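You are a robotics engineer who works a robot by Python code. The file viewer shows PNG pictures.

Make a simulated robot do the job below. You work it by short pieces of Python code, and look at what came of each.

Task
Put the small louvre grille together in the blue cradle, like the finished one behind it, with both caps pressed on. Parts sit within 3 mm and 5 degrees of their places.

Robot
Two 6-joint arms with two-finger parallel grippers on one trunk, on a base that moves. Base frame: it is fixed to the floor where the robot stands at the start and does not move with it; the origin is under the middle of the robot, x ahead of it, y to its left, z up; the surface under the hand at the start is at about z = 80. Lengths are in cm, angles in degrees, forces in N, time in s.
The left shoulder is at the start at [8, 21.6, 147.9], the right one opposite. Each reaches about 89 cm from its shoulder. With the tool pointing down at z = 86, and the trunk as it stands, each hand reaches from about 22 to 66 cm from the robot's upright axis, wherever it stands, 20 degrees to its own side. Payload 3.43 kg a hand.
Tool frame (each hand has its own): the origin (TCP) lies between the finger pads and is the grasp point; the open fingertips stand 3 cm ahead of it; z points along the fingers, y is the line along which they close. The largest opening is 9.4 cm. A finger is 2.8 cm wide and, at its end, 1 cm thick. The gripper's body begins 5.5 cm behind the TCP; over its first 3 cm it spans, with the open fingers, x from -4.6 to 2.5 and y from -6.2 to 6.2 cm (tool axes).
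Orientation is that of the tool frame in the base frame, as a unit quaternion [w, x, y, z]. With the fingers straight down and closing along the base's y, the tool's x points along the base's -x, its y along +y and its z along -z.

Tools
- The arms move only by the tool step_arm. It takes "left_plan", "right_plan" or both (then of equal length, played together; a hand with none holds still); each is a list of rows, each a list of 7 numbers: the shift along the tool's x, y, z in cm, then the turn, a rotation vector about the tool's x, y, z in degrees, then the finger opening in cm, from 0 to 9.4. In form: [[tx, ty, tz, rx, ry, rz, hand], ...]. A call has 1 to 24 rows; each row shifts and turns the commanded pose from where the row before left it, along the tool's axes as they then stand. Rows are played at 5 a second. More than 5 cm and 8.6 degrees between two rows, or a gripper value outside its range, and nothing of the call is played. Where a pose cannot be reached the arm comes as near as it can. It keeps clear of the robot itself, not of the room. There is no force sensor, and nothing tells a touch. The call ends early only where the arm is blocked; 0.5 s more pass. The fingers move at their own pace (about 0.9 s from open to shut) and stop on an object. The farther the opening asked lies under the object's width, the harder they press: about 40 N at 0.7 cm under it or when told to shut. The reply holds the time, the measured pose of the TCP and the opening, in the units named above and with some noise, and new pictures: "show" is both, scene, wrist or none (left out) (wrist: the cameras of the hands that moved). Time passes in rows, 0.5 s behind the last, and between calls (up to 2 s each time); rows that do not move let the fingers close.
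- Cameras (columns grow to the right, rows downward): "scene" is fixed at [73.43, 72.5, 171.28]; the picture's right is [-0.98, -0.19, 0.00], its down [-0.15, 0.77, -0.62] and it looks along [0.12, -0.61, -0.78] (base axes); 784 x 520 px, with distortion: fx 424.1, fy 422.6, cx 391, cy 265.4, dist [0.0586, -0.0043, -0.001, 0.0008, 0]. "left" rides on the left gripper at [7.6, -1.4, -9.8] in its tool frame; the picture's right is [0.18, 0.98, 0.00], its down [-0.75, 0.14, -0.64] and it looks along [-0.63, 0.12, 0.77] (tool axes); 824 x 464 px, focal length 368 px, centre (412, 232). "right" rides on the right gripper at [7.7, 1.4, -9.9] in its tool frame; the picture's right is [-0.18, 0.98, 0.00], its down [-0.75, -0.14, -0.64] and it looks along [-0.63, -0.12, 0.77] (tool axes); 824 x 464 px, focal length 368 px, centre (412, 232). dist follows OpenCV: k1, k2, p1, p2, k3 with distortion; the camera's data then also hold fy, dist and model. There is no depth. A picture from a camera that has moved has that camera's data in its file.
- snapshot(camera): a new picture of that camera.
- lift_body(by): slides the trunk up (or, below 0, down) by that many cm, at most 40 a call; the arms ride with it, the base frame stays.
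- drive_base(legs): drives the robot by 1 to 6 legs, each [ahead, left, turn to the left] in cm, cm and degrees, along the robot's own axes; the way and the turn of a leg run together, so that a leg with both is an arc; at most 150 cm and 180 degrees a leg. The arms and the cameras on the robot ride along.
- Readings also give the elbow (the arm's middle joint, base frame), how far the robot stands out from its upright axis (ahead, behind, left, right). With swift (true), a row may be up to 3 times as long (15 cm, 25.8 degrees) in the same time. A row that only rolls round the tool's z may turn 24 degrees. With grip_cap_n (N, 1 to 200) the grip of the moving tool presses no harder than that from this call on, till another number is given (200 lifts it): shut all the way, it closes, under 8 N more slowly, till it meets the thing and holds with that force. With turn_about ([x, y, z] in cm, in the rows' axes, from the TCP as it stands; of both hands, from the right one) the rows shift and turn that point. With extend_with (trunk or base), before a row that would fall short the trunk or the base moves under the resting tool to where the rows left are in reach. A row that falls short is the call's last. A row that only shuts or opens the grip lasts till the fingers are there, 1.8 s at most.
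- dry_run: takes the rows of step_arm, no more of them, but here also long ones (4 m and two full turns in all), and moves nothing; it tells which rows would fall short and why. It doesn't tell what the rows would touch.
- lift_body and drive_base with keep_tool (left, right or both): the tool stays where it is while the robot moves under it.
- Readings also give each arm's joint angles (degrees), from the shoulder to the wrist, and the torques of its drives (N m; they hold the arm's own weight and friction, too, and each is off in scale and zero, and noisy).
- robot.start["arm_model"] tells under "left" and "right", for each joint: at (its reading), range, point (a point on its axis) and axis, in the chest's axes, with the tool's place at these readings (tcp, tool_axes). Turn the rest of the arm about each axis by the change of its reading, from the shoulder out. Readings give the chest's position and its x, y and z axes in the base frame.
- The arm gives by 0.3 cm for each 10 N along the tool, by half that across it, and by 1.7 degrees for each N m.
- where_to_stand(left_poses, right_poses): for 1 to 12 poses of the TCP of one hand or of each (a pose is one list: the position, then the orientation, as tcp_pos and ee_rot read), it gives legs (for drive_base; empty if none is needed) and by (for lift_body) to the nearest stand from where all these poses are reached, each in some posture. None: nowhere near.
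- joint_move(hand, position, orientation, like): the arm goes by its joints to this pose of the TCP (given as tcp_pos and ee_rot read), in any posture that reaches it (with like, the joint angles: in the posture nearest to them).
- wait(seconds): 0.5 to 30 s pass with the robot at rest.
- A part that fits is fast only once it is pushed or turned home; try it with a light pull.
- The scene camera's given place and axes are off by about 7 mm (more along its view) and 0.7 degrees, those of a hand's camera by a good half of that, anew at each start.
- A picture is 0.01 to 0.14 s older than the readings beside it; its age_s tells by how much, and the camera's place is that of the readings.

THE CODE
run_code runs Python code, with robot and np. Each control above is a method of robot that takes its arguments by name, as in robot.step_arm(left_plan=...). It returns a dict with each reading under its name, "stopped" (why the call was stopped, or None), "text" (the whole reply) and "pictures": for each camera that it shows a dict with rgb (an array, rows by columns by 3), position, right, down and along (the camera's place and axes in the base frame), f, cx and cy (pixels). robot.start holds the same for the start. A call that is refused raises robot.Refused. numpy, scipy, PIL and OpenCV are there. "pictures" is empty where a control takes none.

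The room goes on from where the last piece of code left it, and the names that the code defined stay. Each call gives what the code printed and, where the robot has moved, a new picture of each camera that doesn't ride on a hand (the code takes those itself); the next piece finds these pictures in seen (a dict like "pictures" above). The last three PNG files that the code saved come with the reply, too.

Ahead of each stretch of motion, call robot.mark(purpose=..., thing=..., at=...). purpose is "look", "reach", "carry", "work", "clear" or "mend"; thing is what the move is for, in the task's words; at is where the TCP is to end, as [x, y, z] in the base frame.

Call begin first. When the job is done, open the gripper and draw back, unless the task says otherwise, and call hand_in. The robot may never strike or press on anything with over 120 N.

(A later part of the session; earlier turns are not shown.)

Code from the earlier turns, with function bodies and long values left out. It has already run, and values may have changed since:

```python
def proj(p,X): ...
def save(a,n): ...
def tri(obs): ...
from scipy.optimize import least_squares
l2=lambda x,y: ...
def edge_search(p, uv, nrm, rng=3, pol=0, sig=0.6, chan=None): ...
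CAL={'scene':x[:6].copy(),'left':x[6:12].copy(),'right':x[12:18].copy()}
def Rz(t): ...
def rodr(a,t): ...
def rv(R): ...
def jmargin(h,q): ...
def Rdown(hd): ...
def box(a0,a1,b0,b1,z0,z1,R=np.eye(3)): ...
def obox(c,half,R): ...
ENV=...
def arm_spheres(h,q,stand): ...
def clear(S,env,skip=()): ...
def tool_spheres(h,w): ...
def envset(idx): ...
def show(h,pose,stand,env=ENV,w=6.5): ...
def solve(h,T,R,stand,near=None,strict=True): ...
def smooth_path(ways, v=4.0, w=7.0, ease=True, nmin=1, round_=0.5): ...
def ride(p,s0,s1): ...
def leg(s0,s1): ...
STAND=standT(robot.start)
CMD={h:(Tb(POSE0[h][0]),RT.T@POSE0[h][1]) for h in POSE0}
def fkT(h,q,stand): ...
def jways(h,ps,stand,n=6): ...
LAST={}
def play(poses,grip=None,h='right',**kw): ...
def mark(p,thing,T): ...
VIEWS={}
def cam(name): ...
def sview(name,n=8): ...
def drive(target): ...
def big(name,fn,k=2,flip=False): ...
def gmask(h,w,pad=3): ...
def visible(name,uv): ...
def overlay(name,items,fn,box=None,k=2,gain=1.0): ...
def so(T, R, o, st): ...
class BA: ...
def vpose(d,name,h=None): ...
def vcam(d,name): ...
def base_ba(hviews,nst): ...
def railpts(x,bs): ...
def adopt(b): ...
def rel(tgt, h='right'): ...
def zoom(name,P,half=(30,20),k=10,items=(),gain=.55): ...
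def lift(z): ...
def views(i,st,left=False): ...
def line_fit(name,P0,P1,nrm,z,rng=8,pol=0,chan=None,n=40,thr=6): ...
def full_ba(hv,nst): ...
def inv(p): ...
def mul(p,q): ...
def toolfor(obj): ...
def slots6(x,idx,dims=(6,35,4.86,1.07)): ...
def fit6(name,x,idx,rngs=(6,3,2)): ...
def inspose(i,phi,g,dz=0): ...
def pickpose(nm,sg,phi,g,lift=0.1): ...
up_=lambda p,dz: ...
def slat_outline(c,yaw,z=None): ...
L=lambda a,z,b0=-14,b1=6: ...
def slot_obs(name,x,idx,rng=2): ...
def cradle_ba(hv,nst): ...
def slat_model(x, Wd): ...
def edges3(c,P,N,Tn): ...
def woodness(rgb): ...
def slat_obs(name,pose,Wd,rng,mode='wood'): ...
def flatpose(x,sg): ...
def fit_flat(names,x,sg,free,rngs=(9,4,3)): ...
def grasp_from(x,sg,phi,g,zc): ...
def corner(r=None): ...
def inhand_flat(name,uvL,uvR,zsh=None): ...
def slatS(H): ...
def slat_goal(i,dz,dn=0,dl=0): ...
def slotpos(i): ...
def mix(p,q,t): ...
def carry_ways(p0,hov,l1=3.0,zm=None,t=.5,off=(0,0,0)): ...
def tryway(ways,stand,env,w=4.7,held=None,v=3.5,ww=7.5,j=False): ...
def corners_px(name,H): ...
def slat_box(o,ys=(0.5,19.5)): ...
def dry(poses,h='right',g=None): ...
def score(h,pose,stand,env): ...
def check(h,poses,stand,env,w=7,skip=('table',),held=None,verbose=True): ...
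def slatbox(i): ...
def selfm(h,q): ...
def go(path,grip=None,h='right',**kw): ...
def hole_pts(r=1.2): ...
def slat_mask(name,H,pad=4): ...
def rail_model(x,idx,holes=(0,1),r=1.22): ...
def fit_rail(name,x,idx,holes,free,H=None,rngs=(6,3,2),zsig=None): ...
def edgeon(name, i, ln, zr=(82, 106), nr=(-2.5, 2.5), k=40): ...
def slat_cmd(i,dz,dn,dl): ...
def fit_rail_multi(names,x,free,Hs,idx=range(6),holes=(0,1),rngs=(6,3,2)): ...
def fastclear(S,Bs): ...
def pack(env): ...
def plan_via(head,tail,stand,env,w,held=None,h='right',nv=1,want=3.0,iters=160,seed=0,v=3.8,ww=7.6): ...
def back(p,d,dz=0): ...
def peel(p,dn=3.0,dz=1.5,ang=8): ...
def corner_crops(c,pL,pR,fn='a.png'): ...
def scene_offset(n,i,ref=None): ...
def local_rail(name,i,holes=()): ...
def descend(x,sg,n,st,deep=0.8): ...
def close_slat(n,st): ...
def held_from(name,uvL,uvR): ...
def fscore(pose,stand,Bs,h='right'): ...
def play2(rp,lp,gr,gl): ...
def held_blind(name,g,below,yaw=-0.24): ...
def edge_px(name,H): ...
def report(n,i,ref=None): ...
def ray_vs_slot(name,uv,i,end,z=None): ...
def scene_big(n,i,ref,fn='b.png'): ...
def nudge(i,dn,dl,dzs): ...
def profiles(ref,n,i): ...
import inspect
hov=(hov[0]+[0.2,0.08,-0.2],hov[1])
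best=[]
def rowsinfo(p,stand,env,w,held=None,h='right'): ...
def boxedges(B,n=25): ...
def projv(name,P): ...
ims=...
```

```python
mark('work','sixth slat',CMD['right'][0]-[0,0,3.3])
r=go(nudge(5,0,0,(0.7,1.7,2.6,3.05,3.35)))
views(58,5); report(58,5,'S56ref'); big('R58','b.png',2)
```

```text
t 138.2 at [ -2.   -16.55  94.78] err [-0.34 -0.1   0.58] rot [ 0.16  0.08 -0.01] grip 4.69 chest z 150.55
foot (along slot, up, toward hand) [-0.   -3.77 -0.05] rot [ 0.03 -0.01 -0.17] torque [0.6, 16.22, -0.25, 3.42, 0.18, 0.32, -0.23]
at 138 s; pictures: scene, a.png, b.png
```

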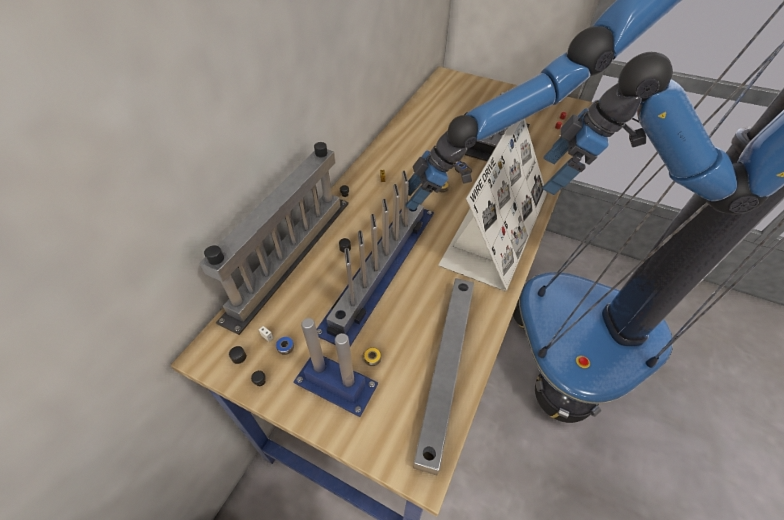

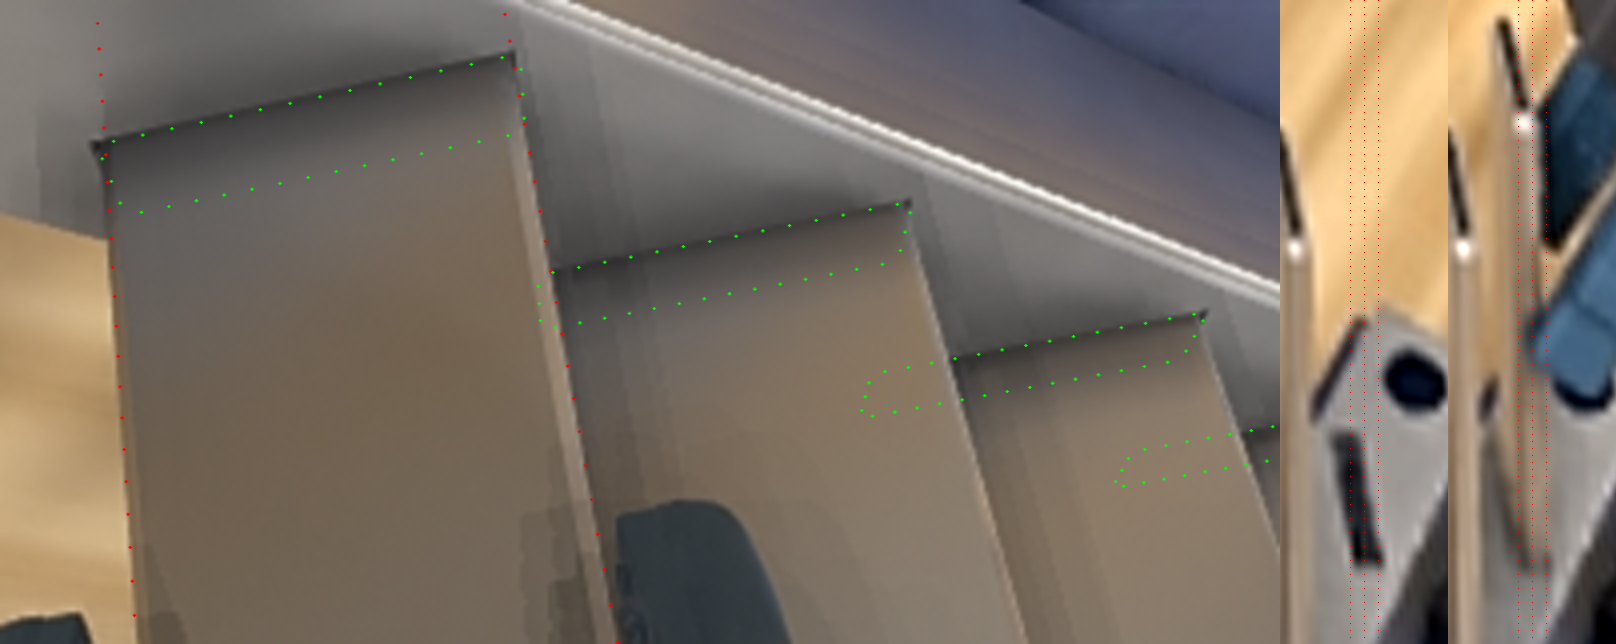

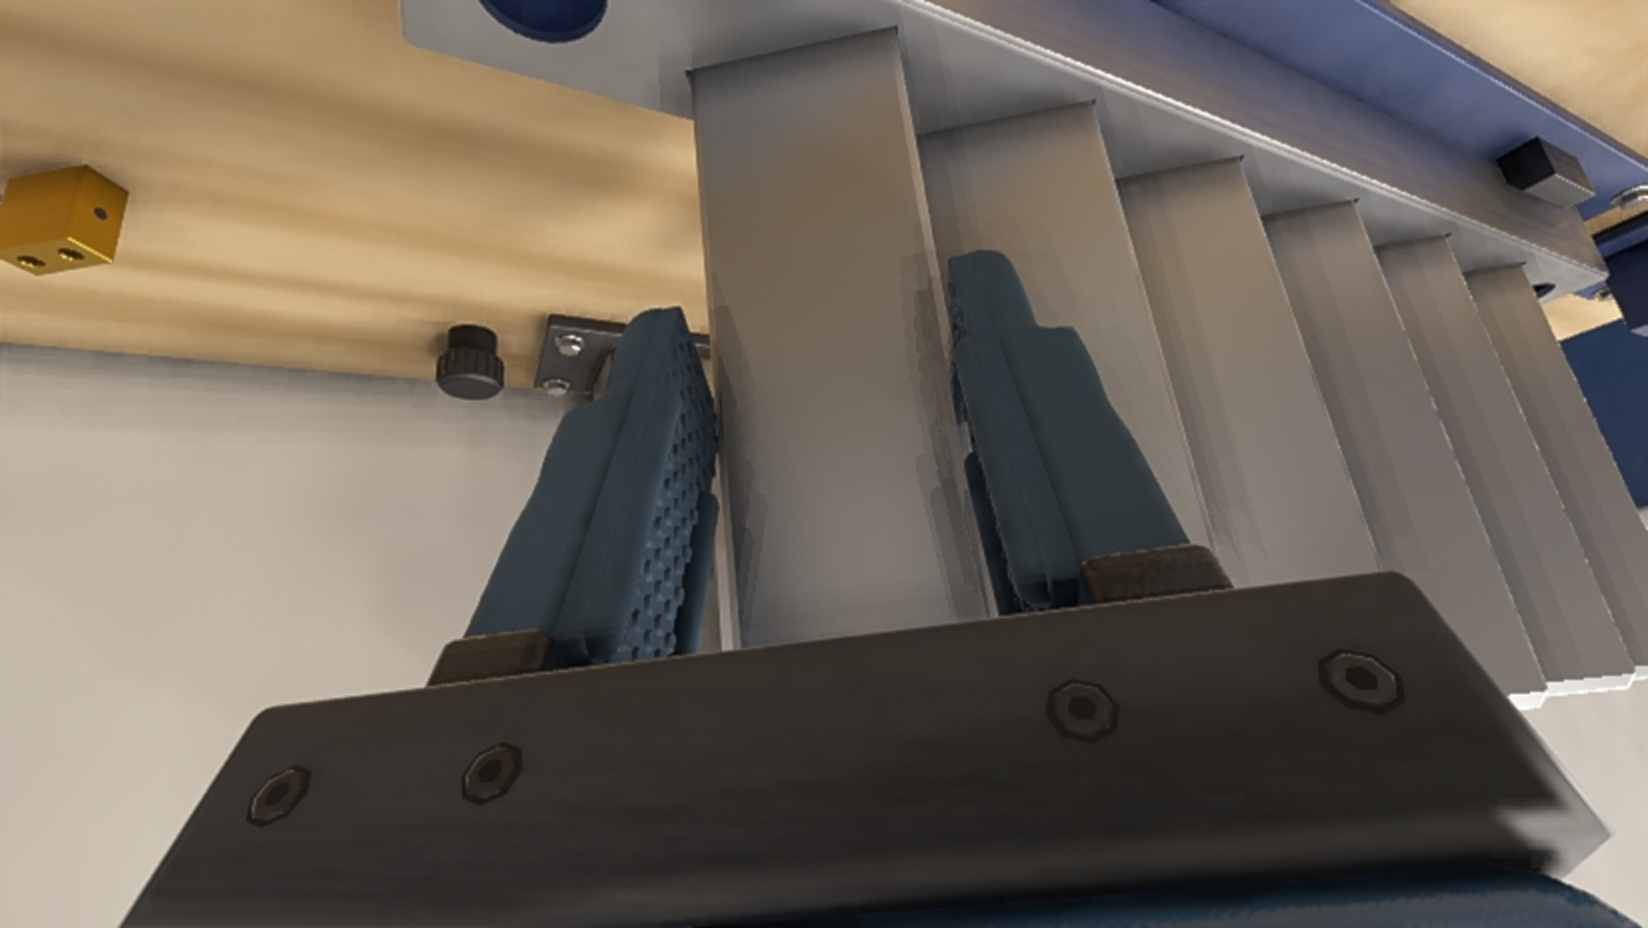

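```python
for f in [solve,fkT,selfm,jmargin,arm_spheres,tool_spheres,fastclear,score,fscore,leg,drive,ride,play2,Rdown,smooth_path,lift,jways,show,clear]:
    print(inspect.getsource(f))
for h in('left','right'): print(h,robot.start['arm_model'][h])
for k,v in ENV.items(): print(k,(v[0]-v[1]).round(1),(v[0]+v[1]).round(1),np.allclose(v[2],np.eye(3)))
```

```text
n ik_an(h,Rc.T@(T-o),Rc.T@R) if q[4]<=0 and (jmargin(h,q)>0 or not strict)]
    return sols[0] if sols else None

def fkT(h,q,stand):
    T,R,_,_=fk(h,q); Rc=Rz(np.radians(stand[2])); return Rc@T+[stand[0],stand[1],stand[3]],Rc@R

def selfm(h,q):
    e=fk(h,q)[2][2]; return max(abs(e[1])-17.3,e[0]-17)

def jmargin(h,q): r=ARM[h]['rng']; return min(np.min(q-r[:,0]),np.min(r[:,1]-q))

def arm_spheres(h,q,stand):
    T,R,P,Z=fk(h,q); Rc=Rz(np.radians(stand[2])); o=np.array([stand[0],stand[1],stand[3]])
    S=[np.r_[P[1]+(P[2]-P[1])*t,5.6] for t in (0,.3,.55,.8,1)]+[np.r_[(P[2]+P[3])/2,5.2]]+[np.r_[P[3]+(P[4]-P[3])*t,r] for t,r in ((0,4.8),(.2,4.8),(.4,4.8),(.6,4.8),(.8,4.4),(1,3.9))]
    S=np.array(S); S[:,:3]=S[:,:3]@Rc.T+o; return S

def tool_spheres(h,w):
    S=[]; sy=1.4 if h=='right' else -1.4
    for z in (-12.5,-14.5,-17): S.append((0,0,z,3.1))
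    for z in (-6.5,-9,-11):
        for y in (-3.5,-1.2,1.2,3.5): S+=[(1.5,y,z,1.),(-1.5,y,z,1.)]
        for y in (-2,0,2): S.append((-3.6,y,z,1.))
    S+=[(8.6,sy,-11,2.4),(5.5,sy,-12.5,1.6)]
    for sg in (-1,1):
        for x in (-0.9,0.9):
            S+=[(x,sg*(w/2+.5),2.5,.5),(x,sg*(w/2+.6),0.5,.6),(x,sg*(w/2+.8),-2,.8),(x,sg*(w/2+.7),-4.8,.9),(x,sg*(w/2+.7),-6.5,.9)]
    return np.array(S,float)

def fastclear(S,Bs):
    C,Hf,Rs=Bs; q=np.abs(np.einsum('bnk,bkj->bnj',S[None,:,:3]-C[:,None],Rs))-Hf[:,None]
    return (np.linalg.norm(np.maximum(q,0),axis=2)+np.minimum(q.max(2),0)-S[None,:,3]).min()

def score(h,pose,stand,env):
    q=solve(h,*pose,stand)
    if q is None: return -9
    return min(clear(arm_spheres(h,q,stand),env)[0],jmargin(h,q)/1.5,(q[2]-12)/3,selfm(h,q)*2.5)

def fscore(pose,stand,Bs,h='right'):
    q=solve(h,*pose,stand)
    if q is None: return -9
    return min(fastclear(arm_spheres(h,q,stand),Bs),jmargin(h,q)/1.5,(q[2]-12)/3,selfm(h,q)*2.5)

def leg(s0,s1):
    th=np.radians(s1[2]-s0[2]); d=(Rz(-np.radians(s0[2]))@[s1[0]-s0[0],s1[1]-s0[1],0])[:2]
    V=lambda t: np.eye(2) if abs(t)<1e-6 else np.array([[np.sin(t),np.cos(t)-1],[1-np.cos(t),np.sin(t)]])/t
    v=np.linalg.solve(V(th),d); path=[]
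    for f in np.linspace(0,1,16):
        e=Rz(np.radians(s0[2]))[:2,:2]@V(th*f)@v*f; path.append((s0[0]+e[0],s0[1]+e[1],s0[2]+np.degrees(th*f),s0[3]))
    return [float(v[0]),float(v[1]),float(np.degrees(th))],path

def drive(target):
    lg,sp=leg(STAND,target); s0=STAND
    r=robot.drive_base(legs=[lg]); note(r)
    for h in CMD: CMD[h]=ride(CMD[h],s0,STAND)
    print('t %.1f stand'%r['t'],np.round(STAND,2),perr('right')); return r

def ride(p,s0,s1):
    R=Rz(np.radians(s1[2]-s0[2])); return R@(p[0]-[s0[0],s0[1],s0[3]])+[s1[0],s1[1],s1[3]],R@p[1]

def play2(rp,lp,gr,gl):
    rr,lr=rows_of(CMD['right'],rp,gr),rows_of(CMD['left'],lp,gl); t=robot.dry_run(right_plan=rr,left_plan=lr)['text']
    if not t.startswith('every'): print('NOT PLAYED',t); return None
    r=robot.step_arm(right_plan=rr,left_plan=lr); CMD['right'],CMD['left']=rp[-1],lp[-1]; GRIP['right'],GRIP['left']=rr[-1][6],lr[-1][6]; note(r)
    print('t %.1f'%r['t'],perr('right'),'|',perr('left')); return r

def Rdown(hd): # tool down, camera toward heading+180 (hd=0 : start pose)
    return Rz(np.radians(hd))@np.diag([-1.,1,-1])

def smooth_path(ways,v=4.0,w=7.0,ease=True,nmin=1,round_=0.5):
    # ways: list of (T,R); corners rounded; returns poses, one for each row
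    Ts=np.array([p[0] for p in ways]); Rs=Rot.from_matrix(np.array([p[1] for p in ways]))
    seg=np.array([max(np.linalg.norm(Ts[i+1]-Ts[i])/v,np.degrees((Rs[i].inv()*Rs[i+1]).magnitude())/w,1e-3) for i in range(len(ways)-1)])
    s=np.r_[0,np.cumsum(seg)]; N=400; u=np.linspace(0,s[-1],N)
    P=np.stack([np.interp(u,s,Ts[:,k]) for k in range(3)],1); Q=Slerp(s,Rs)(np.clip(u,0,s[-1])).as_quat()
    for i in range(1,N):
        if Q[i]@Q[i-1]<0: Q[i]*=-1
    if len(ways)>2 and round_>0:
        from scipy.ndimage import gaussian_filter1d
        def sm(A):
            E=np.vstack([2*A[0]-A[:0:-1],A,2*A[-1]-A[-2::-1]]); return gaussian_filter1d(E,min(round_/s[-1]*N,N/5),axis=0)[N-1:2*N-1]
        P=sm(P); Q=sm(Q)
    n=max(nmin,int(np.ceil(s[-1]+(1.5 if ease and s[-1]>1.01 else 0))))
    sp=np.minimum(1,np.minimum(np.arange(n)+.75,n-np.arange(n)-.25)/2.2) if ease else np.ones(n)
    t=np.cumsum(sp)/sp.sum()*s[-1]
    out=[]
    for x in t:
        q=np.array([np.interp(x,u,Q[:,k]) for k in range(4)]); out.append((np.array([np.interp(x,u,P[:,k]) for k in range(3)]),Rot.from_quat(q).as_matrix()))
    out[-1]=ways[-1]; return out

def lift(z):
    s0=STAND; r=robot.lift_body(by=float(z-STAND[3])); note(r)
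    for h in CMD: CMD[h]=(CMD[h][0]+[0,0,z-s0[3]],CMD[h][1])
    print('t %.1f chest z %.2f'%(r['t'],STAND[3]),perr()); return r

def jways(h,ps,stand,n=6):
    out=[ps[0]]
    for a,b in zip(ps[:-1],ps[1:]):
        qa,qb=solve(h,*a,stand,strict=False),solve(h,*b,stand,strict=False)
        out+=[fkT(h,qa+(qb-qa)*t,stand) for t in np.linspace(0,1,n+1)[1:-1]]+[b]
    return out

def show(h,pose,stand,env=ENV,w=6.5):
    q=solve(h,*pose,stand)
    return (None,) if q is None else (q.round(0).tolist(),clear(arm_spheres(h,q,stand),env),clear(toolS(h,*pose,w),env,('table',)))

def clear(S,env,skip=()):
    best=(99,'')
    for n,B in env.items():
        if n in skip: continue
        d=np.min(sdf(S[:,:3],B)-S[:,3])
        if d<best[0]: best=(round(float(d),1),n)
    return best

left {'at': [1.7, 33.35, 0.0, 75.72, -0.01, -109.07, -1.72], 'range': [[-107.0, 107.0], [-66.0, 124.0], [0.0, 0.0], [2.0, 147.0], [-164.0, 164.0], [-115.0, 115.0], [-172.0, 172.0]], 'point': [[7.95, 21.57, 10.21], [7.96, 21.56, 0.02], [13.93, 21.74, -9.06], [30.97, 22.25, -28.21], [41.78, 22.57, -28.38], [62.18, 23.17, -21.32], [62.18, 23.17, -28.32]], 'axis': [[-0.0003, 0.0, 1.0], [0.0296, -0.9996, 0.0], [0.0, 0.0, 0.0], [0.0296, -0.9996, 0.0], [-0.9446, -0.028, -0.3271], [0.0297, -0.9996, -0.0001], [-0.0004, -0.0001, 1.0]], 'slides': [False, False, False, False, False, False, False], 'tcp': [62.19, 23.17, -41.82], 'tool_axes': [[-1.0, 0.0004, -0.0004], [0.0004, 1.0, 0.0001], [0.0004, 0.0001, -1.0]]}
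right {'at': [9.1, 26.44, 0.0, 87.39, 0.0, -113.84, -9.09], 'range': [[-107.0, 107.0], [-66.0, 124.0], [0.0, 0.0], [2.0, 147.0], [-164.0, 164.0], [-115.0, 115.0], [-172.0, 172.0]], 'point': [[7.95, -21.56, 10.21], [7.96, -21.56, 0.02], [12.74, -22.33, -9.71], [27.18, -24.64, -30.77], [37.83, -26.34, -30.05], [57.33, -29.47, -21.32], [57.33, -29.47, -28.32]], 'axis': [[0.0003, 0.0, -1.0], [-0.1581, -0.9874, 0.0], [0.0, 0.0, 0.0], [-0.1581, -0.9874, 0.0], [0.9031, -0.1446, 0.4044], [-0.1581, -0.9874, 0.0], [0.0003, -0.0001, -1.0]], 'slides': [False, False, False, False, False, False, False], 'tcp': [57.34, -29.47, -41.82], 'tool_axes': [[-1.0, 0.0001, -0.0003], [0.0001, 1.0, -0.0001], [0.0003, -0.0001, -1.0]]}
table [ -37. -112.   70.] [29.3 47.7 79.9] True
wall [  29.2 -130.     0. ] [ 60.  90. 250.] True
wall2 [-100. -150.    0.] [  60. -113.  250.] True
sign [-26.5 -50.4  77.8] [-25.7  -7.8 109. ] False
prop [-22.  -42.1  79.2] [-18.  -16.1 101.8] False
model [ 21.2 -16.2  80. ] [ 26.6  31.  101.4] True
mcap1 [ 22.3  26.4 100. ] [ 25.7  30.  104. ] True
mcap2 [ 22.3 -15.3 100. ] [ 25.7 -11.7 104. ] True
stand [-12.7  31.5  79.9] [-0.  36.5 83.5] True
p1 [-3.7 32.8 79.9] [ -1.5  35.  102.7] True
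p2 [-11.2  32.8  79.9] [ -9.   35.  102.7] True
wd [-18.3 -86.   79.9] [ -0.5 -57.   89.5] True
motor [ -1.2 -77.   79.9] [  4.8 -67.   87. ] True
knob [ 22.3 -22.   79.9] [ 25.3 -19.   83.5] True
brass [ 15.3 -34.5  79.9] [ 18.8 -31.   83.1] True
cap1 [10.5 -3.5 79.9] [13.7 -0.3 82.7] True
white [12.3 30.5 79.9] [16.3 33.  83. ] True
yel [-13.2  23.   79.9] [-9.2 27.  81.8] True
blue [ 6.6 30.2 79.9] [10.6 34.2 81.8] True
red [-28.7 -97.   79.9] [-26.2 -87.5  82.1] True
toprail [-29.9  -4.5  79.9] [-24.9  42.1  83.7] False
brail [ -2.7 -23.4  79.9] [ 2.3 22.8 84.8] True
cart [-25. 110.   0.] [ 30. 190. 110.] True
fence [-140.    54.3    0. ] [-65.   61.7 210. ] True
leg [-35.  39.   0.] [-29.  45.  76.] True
at 138 s; pictures: none, as the robot has not moved
```

```python
print(LAST['r']['text'][-900:])
ENV['cap2']=box(14.8,18,37,40.2,79.9,82.7); ENV['knob2']=box(8,11,40.5,43.5,79.9,83.5)
env6=envset(range(6))
u_=Rz(np.radians(11.4))@[0,1.,0]; TRc=np.array([-27.3,18.9,83.3])
def tdown(p,hd,t=0):
    # tool z leans toward heading hd by t (camera on the side opposite to hd)
    ax=Rz(np.radians(hd))@[0,-1.,0]; return np.array(p,float),rodr(ax,np.radians(t))@Rdown(hd)
print(tdown((0,0,0),0,20)[1].round(2))
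envP={k:v for k,v in env6.items()}; BP=pack(envP)
envT={k:v for k,v in env6.items() if k not in('p1','p2','toprail')}; envT['grille']=box(-2.6,2.5,-23.4,22.8,80,101.3); envT['pl']=box(-1.3,1.1,19.1,21.5,80,102.7); envT['pr']=box(-1.4,1,-22.4,-20,80,102.7); BT=pack(envT)
def tasks(st):
    o={}
    o['p2']=min(fscore(tdown((-10,33.85,z),45),st,BP) for z in(101.5,107))
    o['hr']=min(fscore(tdown((-.25,-21.2,z),35),st,BP) for z in(101.5,106.5))
    o['p1']=min(fscore(tdown((-2.6,33.9,z),20),st,BP,'left') for z in(101.5,107))
    o['hl']=min(fscore(tdown((-.1,20.3,z),35),st,BP,'left') for z in(101.5,106.5))
    o['tl']=fscore(tdown(TRc+15.5*u_,-90+11.4),st,BP,'left'); o['tr']=fscore(tdown(TRc-15.5*u_,90+11.4),st,BP)
    o['gl']=min(fscore(tdown((-.1,15.2,z),-90),st,BT,'left') for z in(100.3,107.3)); o['gr']=min(fscore(tdown((-.1,-15.8,z),90),st,BT) for z in(100.3,107.3))
    o['c1']=max((round(fscore(tdown((11.8,-1.9,83.2),90),(*st[:3],z),BT),1),z) for z in range(130,151))
    o['c2']=max((round(fscore(tdown((16.4,38.6,82.8),0,t),(*st[:3],z),BT,'left'),1),z,t) for z in range(130,151,2) for t in(0,15,30))
    return o
for st in[(-57,13,0),(-57,13,8),(-56,12,16),(-55,11,24),(-54,9,24),(-54,9,16),(-54,9,30)]:
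    print(st,{k:(round(float(v),1) if not isinstance(v,tuple) else tuple(float(x) for x in v)) for k,v in tasks((*st,150.6)).items()})
```

```text
t: 138.2
left_tcp_pos: [53.93, -5.39, 115.05]
left_ee_rot: [0.191, 0.02, 0.981, 0.003]
left_grip_width: 9.42
left_joint angles: [-15.2, 1.9, 0.0, 132.5, -0.1, -112.4, -1.9]
left_joint torques: [-0.41, 7.23, 0.22, 6.7, 0.04, 0.5, -0.04]
left_elbow: [20.93, -5.09, 114.17]
right_tcp_pos: [84.44, -13.85, 94.78]
right_ee_rot: [0.271, -0.169, 0.946, 0.05]
right_grip_width: 4.69
right_joint angles: [-17.0, 40.8, 0.0, 30.9, -9.3, -40.5, 17.0]
right_joint torques: [0.6, 16.22, -0.25, 3.42, 0.18, 0.32, -0.23]
right_elbow: [49.66, -32.78, 125.5]
right joints allow a turn about the tool's z of: [150.0, -190.0]
trunk travel left (down, up): [-83.8, 0.2]
robot x, y, heading: [13.73, -27.9, 14.7]
stands out: [74.8, 40.7, 34.7, 37.7]
chest position: [13.7, -28.04, 150.55]
chest axes: [[0.9668, 0.2555, 0.0011], [-0.2555, 0.9668, 0.0002], [-0.001, -0.0004, 1.0]]
[[-0.94  0.    0.34]
 [ 0.    1.    0.  ]
 [-0.34  0.   -0.94]]
(-57, 13, 0) {'p2': 9.1, 'hr': 3.4, 'p1': 0.6, 'hl': 3.8, 'tl': 11.3, 'tr': 7.5, 'gl': 4.2, 'gr': 2.0, 'c1': (0.2, 134.0), 'c2': (10.4, 136.0, 30.0)}
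(-57, 13, 8) {'p2': 6.2, 'hr': 1.9, 'p1': 2.4, 'hl': 6.3, 'tl': 13.3, 'tr': 7.5, 'gl': 6.9, 'gr': 0.4, 'c1': (0.5, 139.0), 'c2': (10.5, 130.0, 30.0)}
(-56, 12, 16) {'p2': 3.9, 'hr': 0.2, 'p1': 3.8, 'hl': 8.1, 'tl': 14.1, 'tr': 7.4, 'gl': 8.8, 'gr': -9.0, 'c1': (1.8, 145.0), 'c2': (6.9, 130.0, 30.0)}
(-55, 11, 24) {'p2': 1.9, 'hr': -9.0, 'p1': 5.5, 'hl': 10.1, 'tl': 14.7, 'tr': 7.2, 'gl': 9.2, 'gr': -9.0, 'c1': (2.1, 149.0), 'c2': (-9.0, 150.0, 30.0)}
(-54, 9, 24) {'p2': 2.6, 'hr': -9.0, 'p1': 4.7, 'hl': 8.6, 'tl': 14.7, 'tr': 6.7, 'gl': 9.0, 'gr': -9.0, 'c1': (2.4, 150.0), 'c2': (-9.0, 150.0, 30.0)}
(-54, 9, 16) {'p2': 4.8, 'hr': -9.0, 'p1': 2.5, 'hl': 5.7, 'tl': 14.2, 'tr': 6.7, 'gl': 6.0, 'gr': -9.0, 'c1': (2.0, 147.0), 'c2': (10.0, 130.0, 30.0)}
(-54, 9, 30) {'p2': 1.1, 'hr': -9.0, 'p1': 6.8, 'hl': 11.2, 'tl': 13.4, 'tr': 6.8, 'gl': 7.7, 'gr': -9.0, 'c1': (1.3, 150.0), 'c2': (-9.0, 150.0, 30.0)}
at 138 s; pictures: none, as the robot has not moved
```

```python
def tasks(st):
    o={}
    o['p2']=min(fscore(tdown((-10,33.85,z),45),st,BP) for z in(101.5,107))
    o['hr']=min(fscore(tdown((a,-21.2,z),35),st,BP) for a,z in((-.25,101.5),(-.25,106.5)))
    o['mid']=min(fscore(tdown((-6,b_,106.5),35),st,BP) for b_ in(-20,-10,0))
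    o['p1']=min(fscore(tdown((-2.6,33.9,z),20),st,BP,'left') for z in(101.5,107))
    o['hl']=min(fscore(tdown((-.1,20.3,z),35),st,BP,'left') for z in(101.5,106.5))
    o['tl']=fscore(tdown(TRc+15.5*u_,-90+11.4),st,BP,'left'); o['tr']=fscore(tdown(TRc-15.5*u_,90+11.4),st,BP)
    o['gl']=min(fscore(tdown((a,15.2,z),-90),st,BT,'left') for a,z in((0,100.0),(-5,107))); o['gr']=min(fscore(tdown((a,-15.8,z),90),st,BT) for a,z in((0,100.0),(-5,107)))
    return o
res=[]
for a in np.arange(-66,-56,1.):
    for b_ in (4,7,10,12,14):
        for hd in(-6,-3,0,3,6,9):
            o=tasks((a,b_,hd,150.6)); res.append((min(o.values()),(a,b_,hd),o))
res.sort(key=lambda x:-x[0])
for m,st,o in res[:10]: print(round(m,1),st,{k:round(float(v),1) for k,v in o.items()})
```

```text
2.9 (np.float64(-64.0), 14, 0) {'p2': 2.9, 'hr': 9.4, 'mid': 3.2, 'p1': 5.2, 'hl': 10.0, 'tl': 11.3, 'tr': 7.7, 'gl': 6.4, 'gr': 3.8}
2.7 (np.float64(-62.0), 14, -3) {'p2': 4.9, 'hr': 8.4, 'mid': 2.7, 'p1': 2.9, 'hl': 6.9, 'tl': 10.5, 'tr': 7.8, 'gl': 4.0, 'gr': 3.2}
2.6 (np.float64(-63.0), 14, 0) {'p2': 6.2, 'hr': 8.4, 'mid': 2.6, 'p1': 4.4, 'hl': 9.0, 'tl': 11.5, 'tr': 8.0, 'gl': 5.6, 'gr': 3.1}
2.5 (np.float64(-64.0), 14, 3) {'p2': 7.3, 'hr': 8.4, 'mid': 2.5, 'p1': 6.1, 'hl': 10.9, 'tl': 11.7, 'tr': 8.0, 'gl': 4.9, 'gr': 3.1}
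2.1 (np.float64(-61.0), 14, -3) {'p2': 7.3, 'hr': 7.5, 'mid': 2.1, 'p1': 2.2, 'hl': 6.1, 'tl': 10.6, 'tr': 7.9, 'gl': 3.3, 'gr': 2.5}
2.0 (np.float64(-62.0), 14, 0) {'p2': 8.2, 'hr': 7.5, 'mid': 2.0, 'p1': 3.6, 'hl': 8.0, 'tl': 11.6, 'tr': 7.9, 'gl': 4.9, 'gr': 2.5}
2.0 (np.float64(-62.0), 12, 0) {'p2': 3.4, 'hr': 7.0, 'mid': 2.0, 'p1': 3.6, 'hl': 7.5, 'tl': 10.3, 'tr': 7.7, 'gl': 4.3, 'gr': 2.3}
2.0 (np.float64(-63.0), 14, 3) {'p2': 9.1, 'hr': 7.5, 'mid': 2.0, 'p1': 5.3, 'hl': 10.3, 'tl': 12.0, 'tr': 8.0, 'gl': 6.7, 'gr': 2.4}
1.9 (np.float64(-63.0), 12, 3) {'p2': 5.3, 'hr': 7.0, 'mid': 1.9, 'p1': 5.3, 'hl': 9.7, 'tl': 11.2, 'tr': 7.7, 'gl': 6.0, 'gr': 2.2}
1.6 (np.float64(-61.0), 14, -6) {'p2': 3.1, 'hr': 8.5, 'mid': 2.8, 'p1': 1.6, 'hl': 5.1, 'tl': 8.8, 'tr': 7.1, 'gl': 2.5, 'gr': 3.2}
at 138 s; pictures: none, as the robot has not moved
```

```python
D=(-63.,14.,1.,STAND[3]); p0=up_(CMD['right'],0.5)
lg,sp=leg(STAND,D); print(lg, np.round(sp,1)[::3].tolist())
pre2=tdown((-10.05,33.85,108.5),45)
out=[]
for fw in (54,57,60):
  for lat in (-4,0,4,8):
    for z in (109,111):
      for t in (5,12,20):
        T=np.array([STAND[0],STAND[1],0])+Rz(np.radians(STAND[2]))@[fw,lat,z]; tr=tdown(T,STAND[2]+38,t)
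        q=solve('right',*tr,STAND)
        if q is None: continue
        ok=check('right',[ride(tr,STAND,s) for s in sp],sp,env6,6.2,verbose=False)
        e=ride(tr,STAND,D)
        cost=max(np.linalg.norm(tr[0]-p0[0])/3.8,np.degrees(np.linalg.norm(rv(tr[1].T@p0[1])))/7.6)+max(np.linalg.norm(e[0]-pre2[0])/3.8,np.degrees(np.linalg.norm(rv(e[1].T@pre2[1])))/7.6)
        out.append((round(cost,1),fw,lat,z,t,np.round(ok,1).tolist(),tr))
out=[o for o in out if min(o[5][0],o[5][1])>2.5 and o[5][3]>3]; out.sort(key=lambda o:o[0])
for o in out[:8]: print(o[:6],o[6][0].round(1))
print(check('left',[ride(CMD['left'],STAND,s) for s in sp],sp,env6,9.4))
```

```text
[20.373098983874016, 60.044463717641214, -28.863347077780958] [[-66.6, -48.6, 29.9, 150.6], [-68.4, -36.1, 24.1, 150.6], [-69.0, -23.4, 18.3, 150.6], [-68.3, -10.8, 12.5, 150.6], [-66.2, 1.7, 6.8, 150.6], [-63.0, 14.0, 1.0, 150.6]]
(np.float64(9.7), 60, 8, 111, 20, [14.5, 2.6, 99.0, 22.5, 0.0, 10.4]) [-18.6 -11.8 111. ]
left 16 rows; arm (15.3, 'fence', 15) tool (10.6, 'p2', 15) held (99, '') joints 3.0 self 3.0 dq 0 q [ -15.    2.  132.    0. -112.   -2.]
(15.3, 10.6, 99, np.float64(3.0251374175922194), np.float64(1.1368683772161603e-13), np.float64(2.9837455908977084))
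at 138 s; pictures: none, as the robot has not moved
```

```python
out=[]
for fw in (62,64,66,68):
  for lat in (-4,-2,0,2,4):
    for z in (108,109.5,111):
      for t in (10,15,20,25):
        T=np.array([STAND[0],STAND[1],0])+Rz(np.radians(STAND[2]))@[fw,lat,z]; tr=tdown(T,STAND[2]+15,t)
        q=solve('right',*tr,STAND)
        if q is None: continue
        ok=check('right',[ride(tr,STAND,s) for s in sp],sp,env6,6.2,verbose=False)
        e=ride(tr,STAND,D)
        cost=max(np.linalg.norm(tr[0]-p0[0])/3.8,np.degrees(np.linalg.norm(rv(tr[1].T@p0[1])))/7.6)+max(np.linalg.norm(e[0]-pre2[0])/3.8,np.degrees(np.linalg.norm(rv(e[1].T@pre2[1])))/7.6)
        out.append((round(cost,1),fw,lat,z,t,np.round(ok,1).tolist(),tr))
out=[o for o in out if min(o[5][0],o[5][1])>4 and o[5][3]>3]; out.sort(key=lambda o:o[0])
for o in out[:8]: print(o[:6],o[6][0].round(1))
trD=out[0][6]
pA=peel(p0,1.6,2.5,5); pB=peel(p0,2.2,8,13)
path=smooth_path([p0,pA,pB,trD],v=3.5,w=7.5); rowsinfo([p0]+path,STAND,env6,6.2)
```

```text
(np.float64(10.1), 66, 2, 109.5, 10, [14.2, 4.1, 99.0, 22.5, 0.0, 16.2]) [-10.4 -14.  109.5]
(np.float64(10.1), 66, 2, 109.5, 15, [13.4, 4.2, 99.0, 25.1, 0.0, 14.7]) [-10.4 -14.  109.5]
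(np.float64(10.1), 66, 2, 109.5, 20, [12.9, 4.2, 99.0, 28.4, 0.0, 13.2]) [-10.4 -14.  109.5]
(np.float64(10.1), 66, 2, 109.5, 25, [12.4, 4.2, 99.0, 32.2, 0.0, 11.8]) [-10.4 -14.  109.5]
(np.float64(10.1), 68, 4, 109.5, 10, [15.9, 4.8, 99.0, 28.0, 0.0, 18.3]) [ -9.6 -11.3 109.5]
(np.float64(10.1), 68, 4, 109.5, 15, [14.7, 4.9, 99.0, 29.7, 0.0, 16.7]) [ -9.6 -11.3 109.5]
(np.float64(10.1), 68, 4, 109.5, 20, [13.8, 4.9, 99.0, 32.4, 0.0, 15.2]) [ -9.6 -11.3 109.5]
(np.float64(10.1), 68, 4, 109.5, 25, [13.0, 4.9, 99.0, 35.8, 0.0, 13.7]) [ -9.6 -11.3 109.5]
0 [ -1.7 -16.5  94.7] tilt 32 (3.7, 'sign') (0.6, 's5')  jm 24 sm 17.3 [-17, 43, 26, -10, -38, 17]
1 [ -2.1 -16.7  95.8] tilt 30 (4.3, 'sign') (0.6, 's5')  jm 32 sm 16.2 [-17, 40, 34, -8, -46, 15]
2 [ -2.8 -17.2  98.5] tilt 26 (6.5, 'sign') (1.1, 's5')  jm 42 sm 15.4 [-17, 39, 44, -6, -58, 13]
3 [ -3.2 -17.3 102. ] tilt 21 (9.5, 'sign') (1.5, 's5')  jm 46 sm 16.0 [-16, 40, 50, -4, -69, 12]
4 [ -4.9 -16.6 104.7] tilt 17 (11.4, 'sign') (2.6, 's5')  jm 37 sm 16.2 [-18, 41, 54, -3, -78, 10]
5 [ -7.4 -15.4 107. ] tilt 14 (12.9, 'sign') (5.0, 's5')  jm 30 sm 16.1 [-20, 41, 57, -2, -85, 9]
6 [ -9.5 -14.4 108.7] tilt 11 (14.1, 'sign') (4.8, 'sign')  jm 25 sm 16.1 [-22, 42, 59, -2, -90, 8]
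7 [-10.4 -14.  109.5] tilt 10 (14.6, 'sign') (4.1, 'sign')  jm 22 sm 16.2 [-23, 43, 60, -1, -93, 7]
at 138 s; pictures: none, as the robot has not moved
```

```python
trD=out[5][6]; path=smooth_path([p0,pA,pB,trD],v=3.5,w=7.5); print(check('right',path,STAND,env6,6.2))
mark('clear','sixth slat',trD[0])
play([p0,p0],[4.7,6.2]); r=go(path,6.2)
views(59,5); big('R59','a.png',2)
mark('reach','right post',ride(trD,STAND,D)[0]); r=drive(D); print(r['stopped'])
views(60,6,left=True); big('R60','b.png',2); big('L60','c.png',2)
```

```text
right 8 rows; arm (4.2, 'sign', 0) tool (0.6, 's5', 0) held (99, '') joints 29.7 self 15.4 dq 11 q [-24.  45.  55.  -2. -85.   9.]
(4.2, 0.6, 99, np.float64(29.739252118997626), np.float64(11.102794060632803), np.float64(15.436608182911897))
t 138.9 at [ -2.06 -16.52  95.05] err [-0.4  -0.06  0.35] rot [ 0.16  0.08 -0.01] grip 6.18 chest z 150.60
t 141.0 at [-10.   -11.35 109.75] err [-0.35 -0.04  0.25] rot [ 0.23 -0.13  0.27] grip 6.18 chest z 150.60
t 144.8 stand [-63.13  14.44   0.88 150.51] at [  4.31  19.63 109.86] err [-0.38  0.14  0.45] rot [ 0.29 -0.22  0.13] grip 6.18
None
at 145 s; pictures: scene, a.png, b.png, c.png
```

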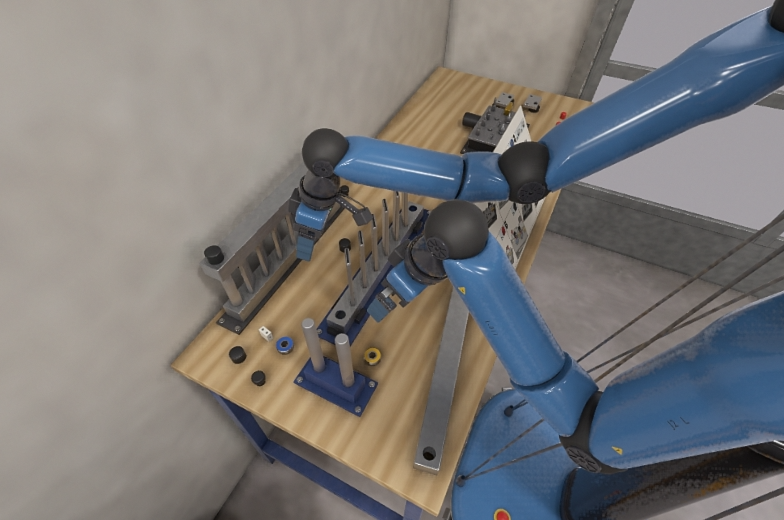

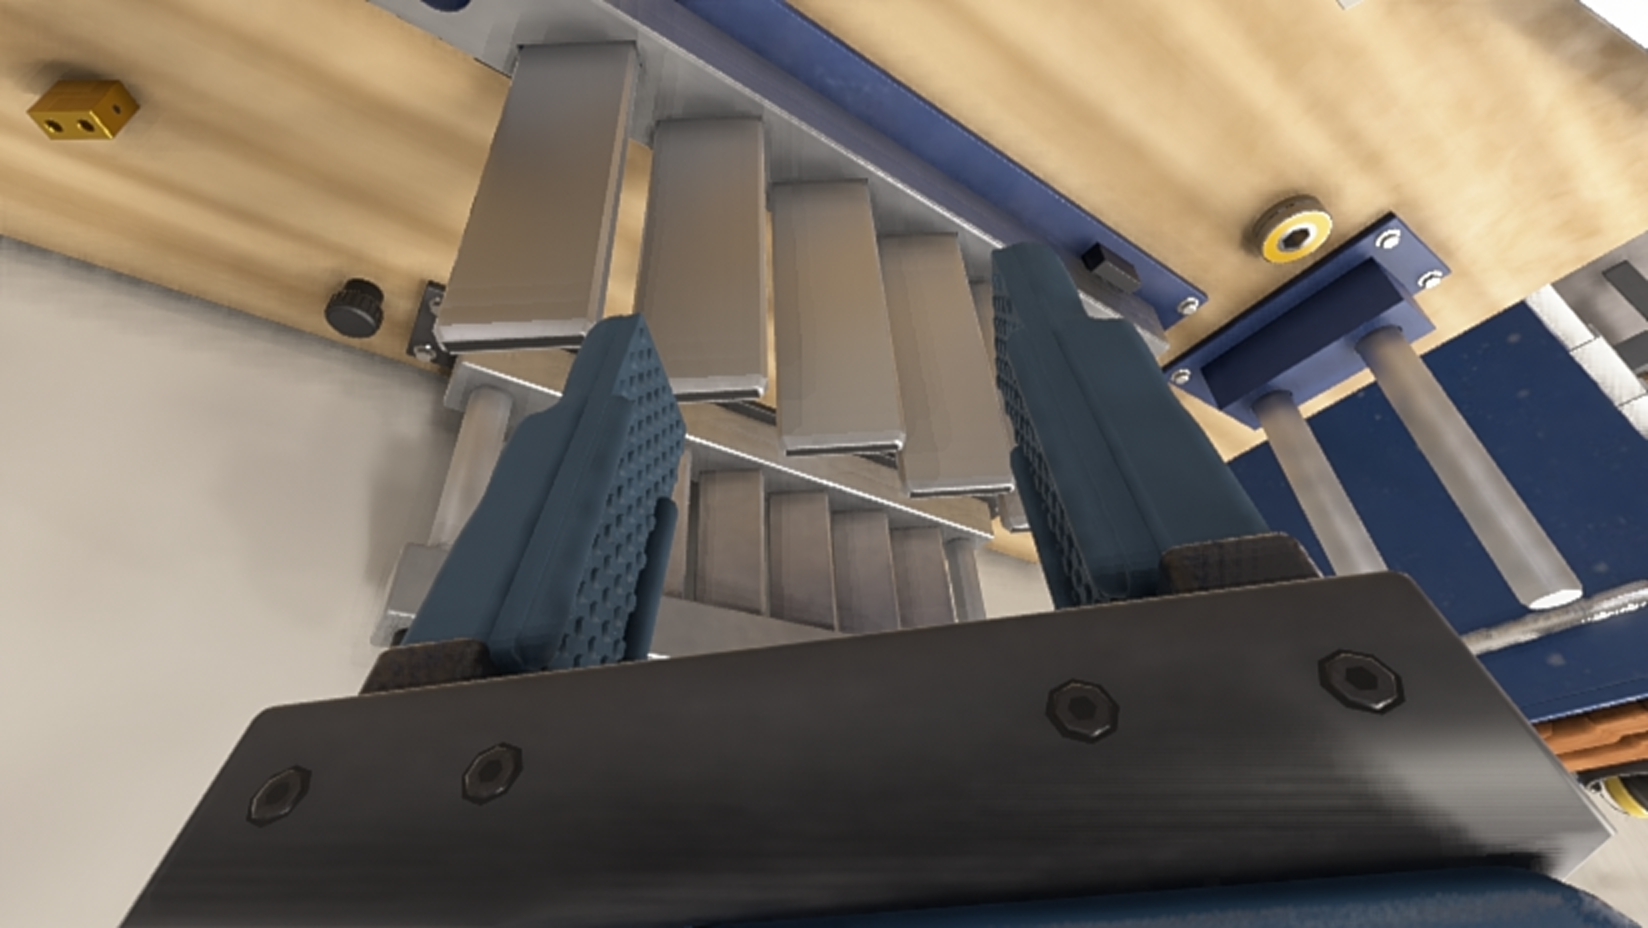

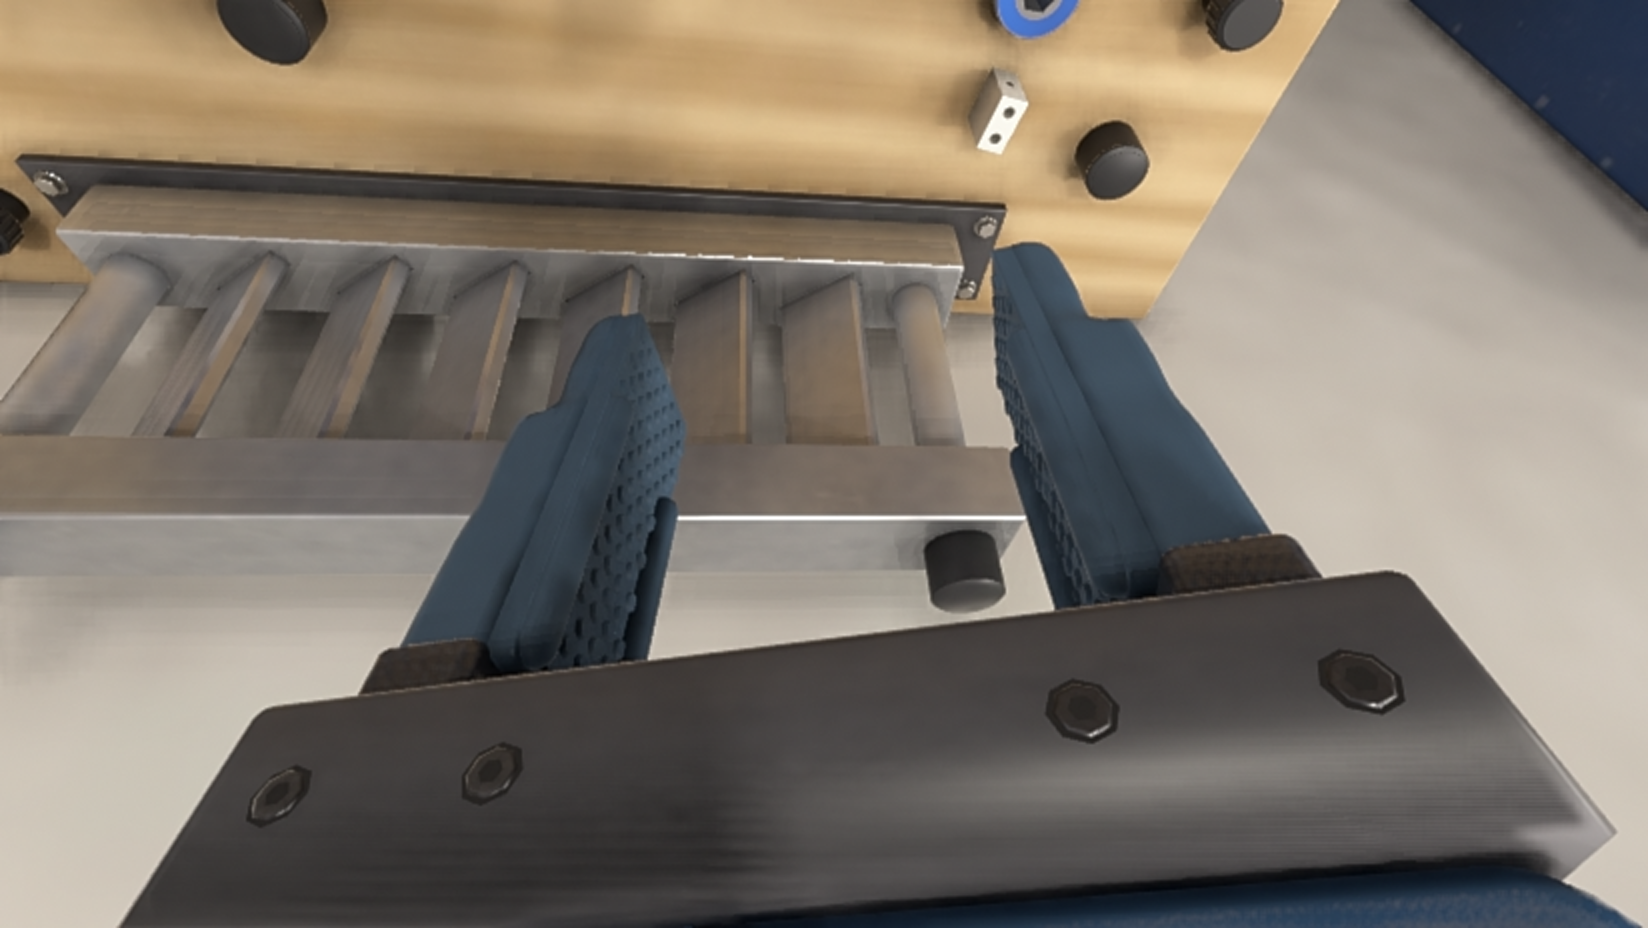

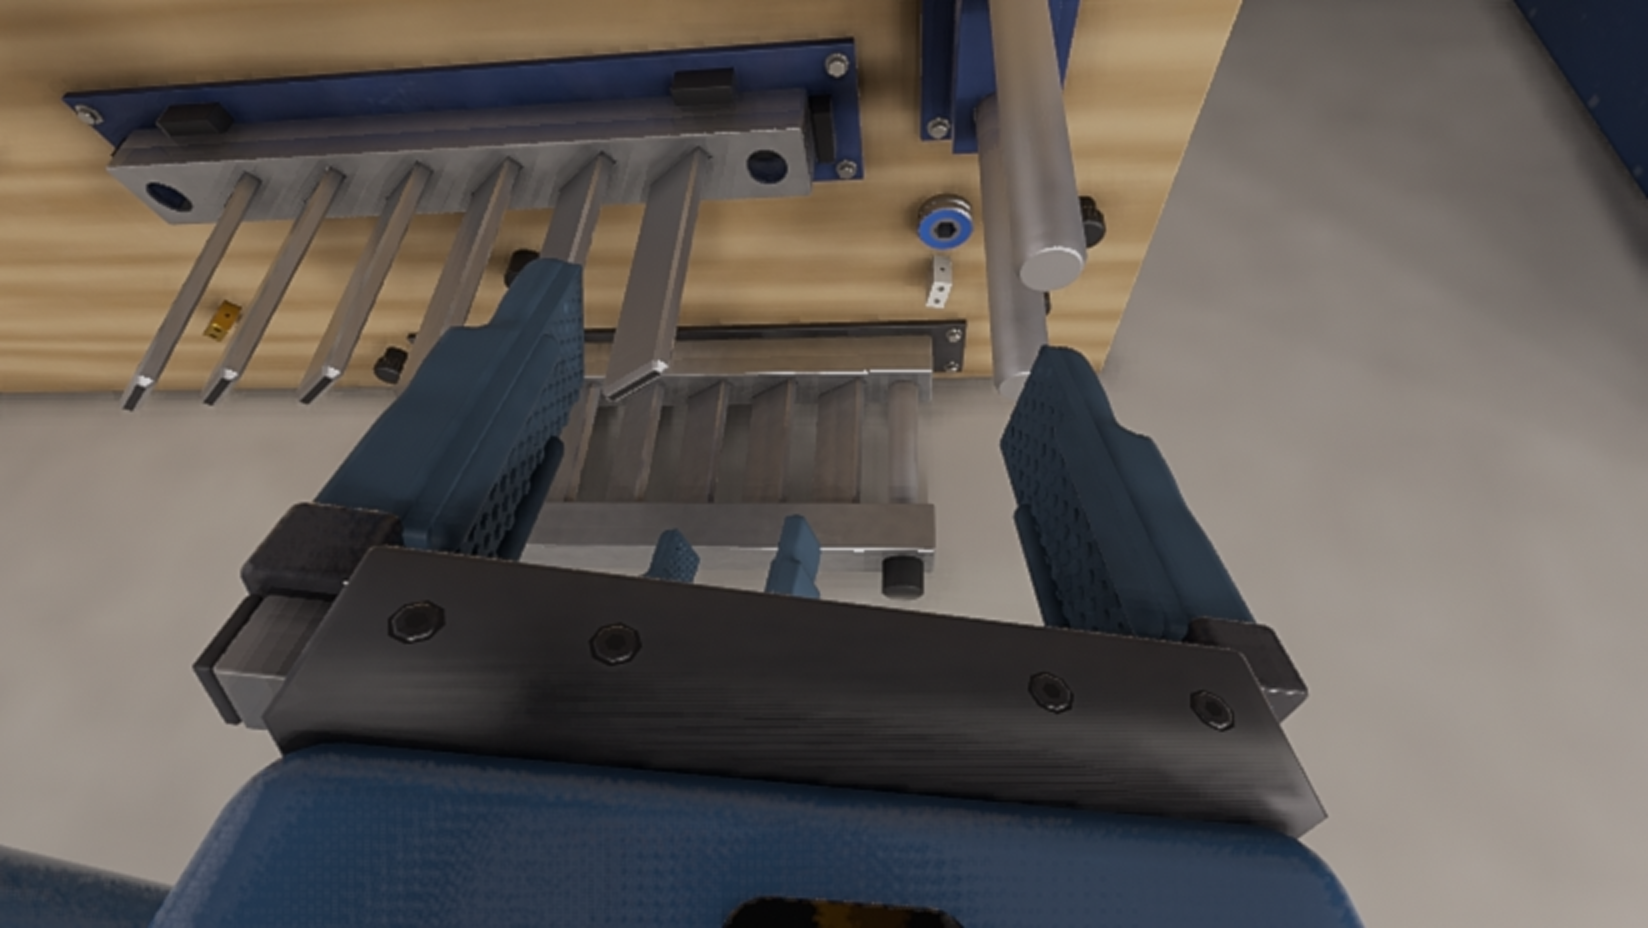

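```python
print(CAL)
cR,cL,c59=cam('R60'),cam('L60'),cam('R59')
print('model bottom rail top front-left corner',tri([(cR,l2(961,267)),(cL,l2(931,371))]))
print('model top rail front-left top corner',tri([(cR,l2(1023,518)),(cL,l2(934,549))]))
print('model top rail front-left low corner',tri([(cR,l2(1008,449)),(cL,l2(934,505))]))
print('p2 top',tri([(c59,l2(1555,598)),(cL,l2(1051,270))]))
```

```text
{'scene': array([ 0.  , -0.58, -0.43, -0.23,  0.37,  1.01]), 'left': array([ 0.65,  0.17, -0.6 , -0.02, -0.19,  0.  ]), 'right': array([-0.61, -0.19,  0.97,  0.14, -0.2 , -0.42])}
model bottom rail top front-left corner (array([21.16, 30.34, 84.82]), [0.09587230101091548, 0.09587230101091028])
model top rail front-left top corner (array([ 21.09,  30.31, 100.98]), [0.11154848558388285, 0.11154848558388807])
model top rail front-left low corner (array([21.01, 30.37, 97.4 ]), [0.09702953207853537, 0.09702953207852813])
p2 top (array([-10.61,  33.43, 103.15]), [0.23677401346817192, 0.23677401346814578])
at 145 s; pictures: none, as the robot has not moved
```

```python
def cyl_sil(c,P0,ax,r,ss):
    # silhouette points of a cylinder, with outward normals and tangents
    o=c['position']-P0; o=o-ax*(o@ax); d=np.linalg.norm(o); e1=o/d; e2=np.cross(ax,e1); ca=r/d; sa=np.sqrt(1-ca*ca)
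    P=[];N=[]
    for sg in(1,-1):
        n=ca*e1+sg*sa*e2; P+=[P0+s*ax+r*n for s in ss]; N+=[n]*len(ss)
    return np.array(P),np.array(N),np.tile(ax,(len(P),1))
def circ(P0,ax,r,ang,ref=None):
    e1=np.array([1.,0,0]) if ref is None else ref; e1=e1-ax*(e1@ax); e1=e1/np.linalg.norm(e1); e2=np.cross(ax,e1); t=np.radians(ang)
    N=np.outer(np.cos(t),e1)+np.outer(np.sin(t),e2); return P0+r*N,N,np.cross(ax,N)
def postpts(c,x,ss=np.linspace(-18,-.6,30),top=True):
    # x: top centre a,b,z, radius, lean a, lean b (deg)
    ax=np.array([np.tan(np.radians(x[4])),np.tan(np.radians(x[5])),1]); ax/=np.linalg.norm(ax); P0=np.array(x[:3])
    P,N,Tn=cyl_sil(c,P0,ax,x[3],ss)
    if top:
        Q=circ(P0,ax,x[3]-.05,np.linspace(110,250,12),c['position']-P0); P,N,Tn=[np.vstack(z) for z in zip((P,N,Tn),Q)]
    return P,N,Tn
def fit_generic(names,fn,x,free,rngs=(8,4,2.5),keep=None,thr=3,verbose=True):
    x=np.array(x,float); free=list(free); cs={n:cam(n) for n in names}
    def full(y): z=x.copy(); z[free]=y; return z
    for rng in rngs:
        ob={}
        for n,c in cs.items():
            uv,nn=edges3(c,*fn(c,x)); off,st=edge_search(c,uv,nn,rng if VIEWS[n]['h']!='scene' else min(rng,3),pol=0); ok=visible(n,uv)&(st>thr)
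            if keep is not None: ok&=keep(n,uv)
            ob[n]=(uv+off[:,None]*nn,nn,ok)
        def res(y):
            z=full(y); return np.concatenate([((proj(c,fn(c,z)[0])-ob[n][0])*ob[n][1]).sum(1)[ob[n][2]] for n,c in cs.items()])
        s=least_squares(res,x[free],loss='soft_l1',f_scale=.3); x=full(s.x)
    if verbose: print(names,x.round(3).tolist(),len(s.fun),np.median(np.abs(s.fun)).round(2))
    return x,ob
def showfit(n,fn,x,ob,box_=None,k=3,gain=1):
    return overlay(n,[(proj(cam(n),fn(cam(n),x)[0]),(255,0,0)),(ob[n][0][ob[n][2]],(0,255,0))],None,box_,k,gain)
xs={}
for nm,x0,names in(('p2',[-10.5,33.5,103,1.15,0,0],['L60','R59','S60']),('p1',[-2.7,33.7,103,1.15,0,0],['R59','S60'])):
    for ns in [names]+[[n,'S60'] for n in names[:-1]]: x,ob=fit_generic(ns,postpts,x0,[0,1,2,3])
    xs[nm]=fit_generic(names,postpts,x0,[0,1,2,3])
x,ob=xs['p2']; save(np.hstack([showfit('L60',postpts,x,ob,(450,0,600,200),4),showfit('R59',postpts,x,ob,(620,130,820,330),4)]),'a.png')
save(np.hstack([showfit('S60',postpts,*xs[k],(290,305,380,405),8) for k in xs]),'b.png')
```

```text
['L60', 'R59', 'S60'] [-10.659, 33.416, 103.027, 1.242, 0.0, 0.0] 192 0.62
['L60', 'S60'] [-10.235, 33.495, 102.96, 1.252, 0.0, 0.0] 129 0.23
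['R59', 'S60'] [-10.617, 33.934, 102.885, 1.267, 0.0, 0.0] 144 0.2
['L60', 'R59', 'S60'] [-10.659, 33.416, 103.027, 1.242, 0.0, 0.0] 192 0.62
['R59', 'S60'] [-3.424, 33.93, 103.199, 1.271, 0.0, 0.0] 107 0.22
['R59', 'S60'] [-3.424, 33.93, 103.199, 1.271, 0.0, 0.0] 107 0.22
['R59', 'S60'] [-3.424, 33.93, 103.199, 1.271, 0.0, 0.0] 107 0.22
at 145 s; pictures: a.png, b.png
```

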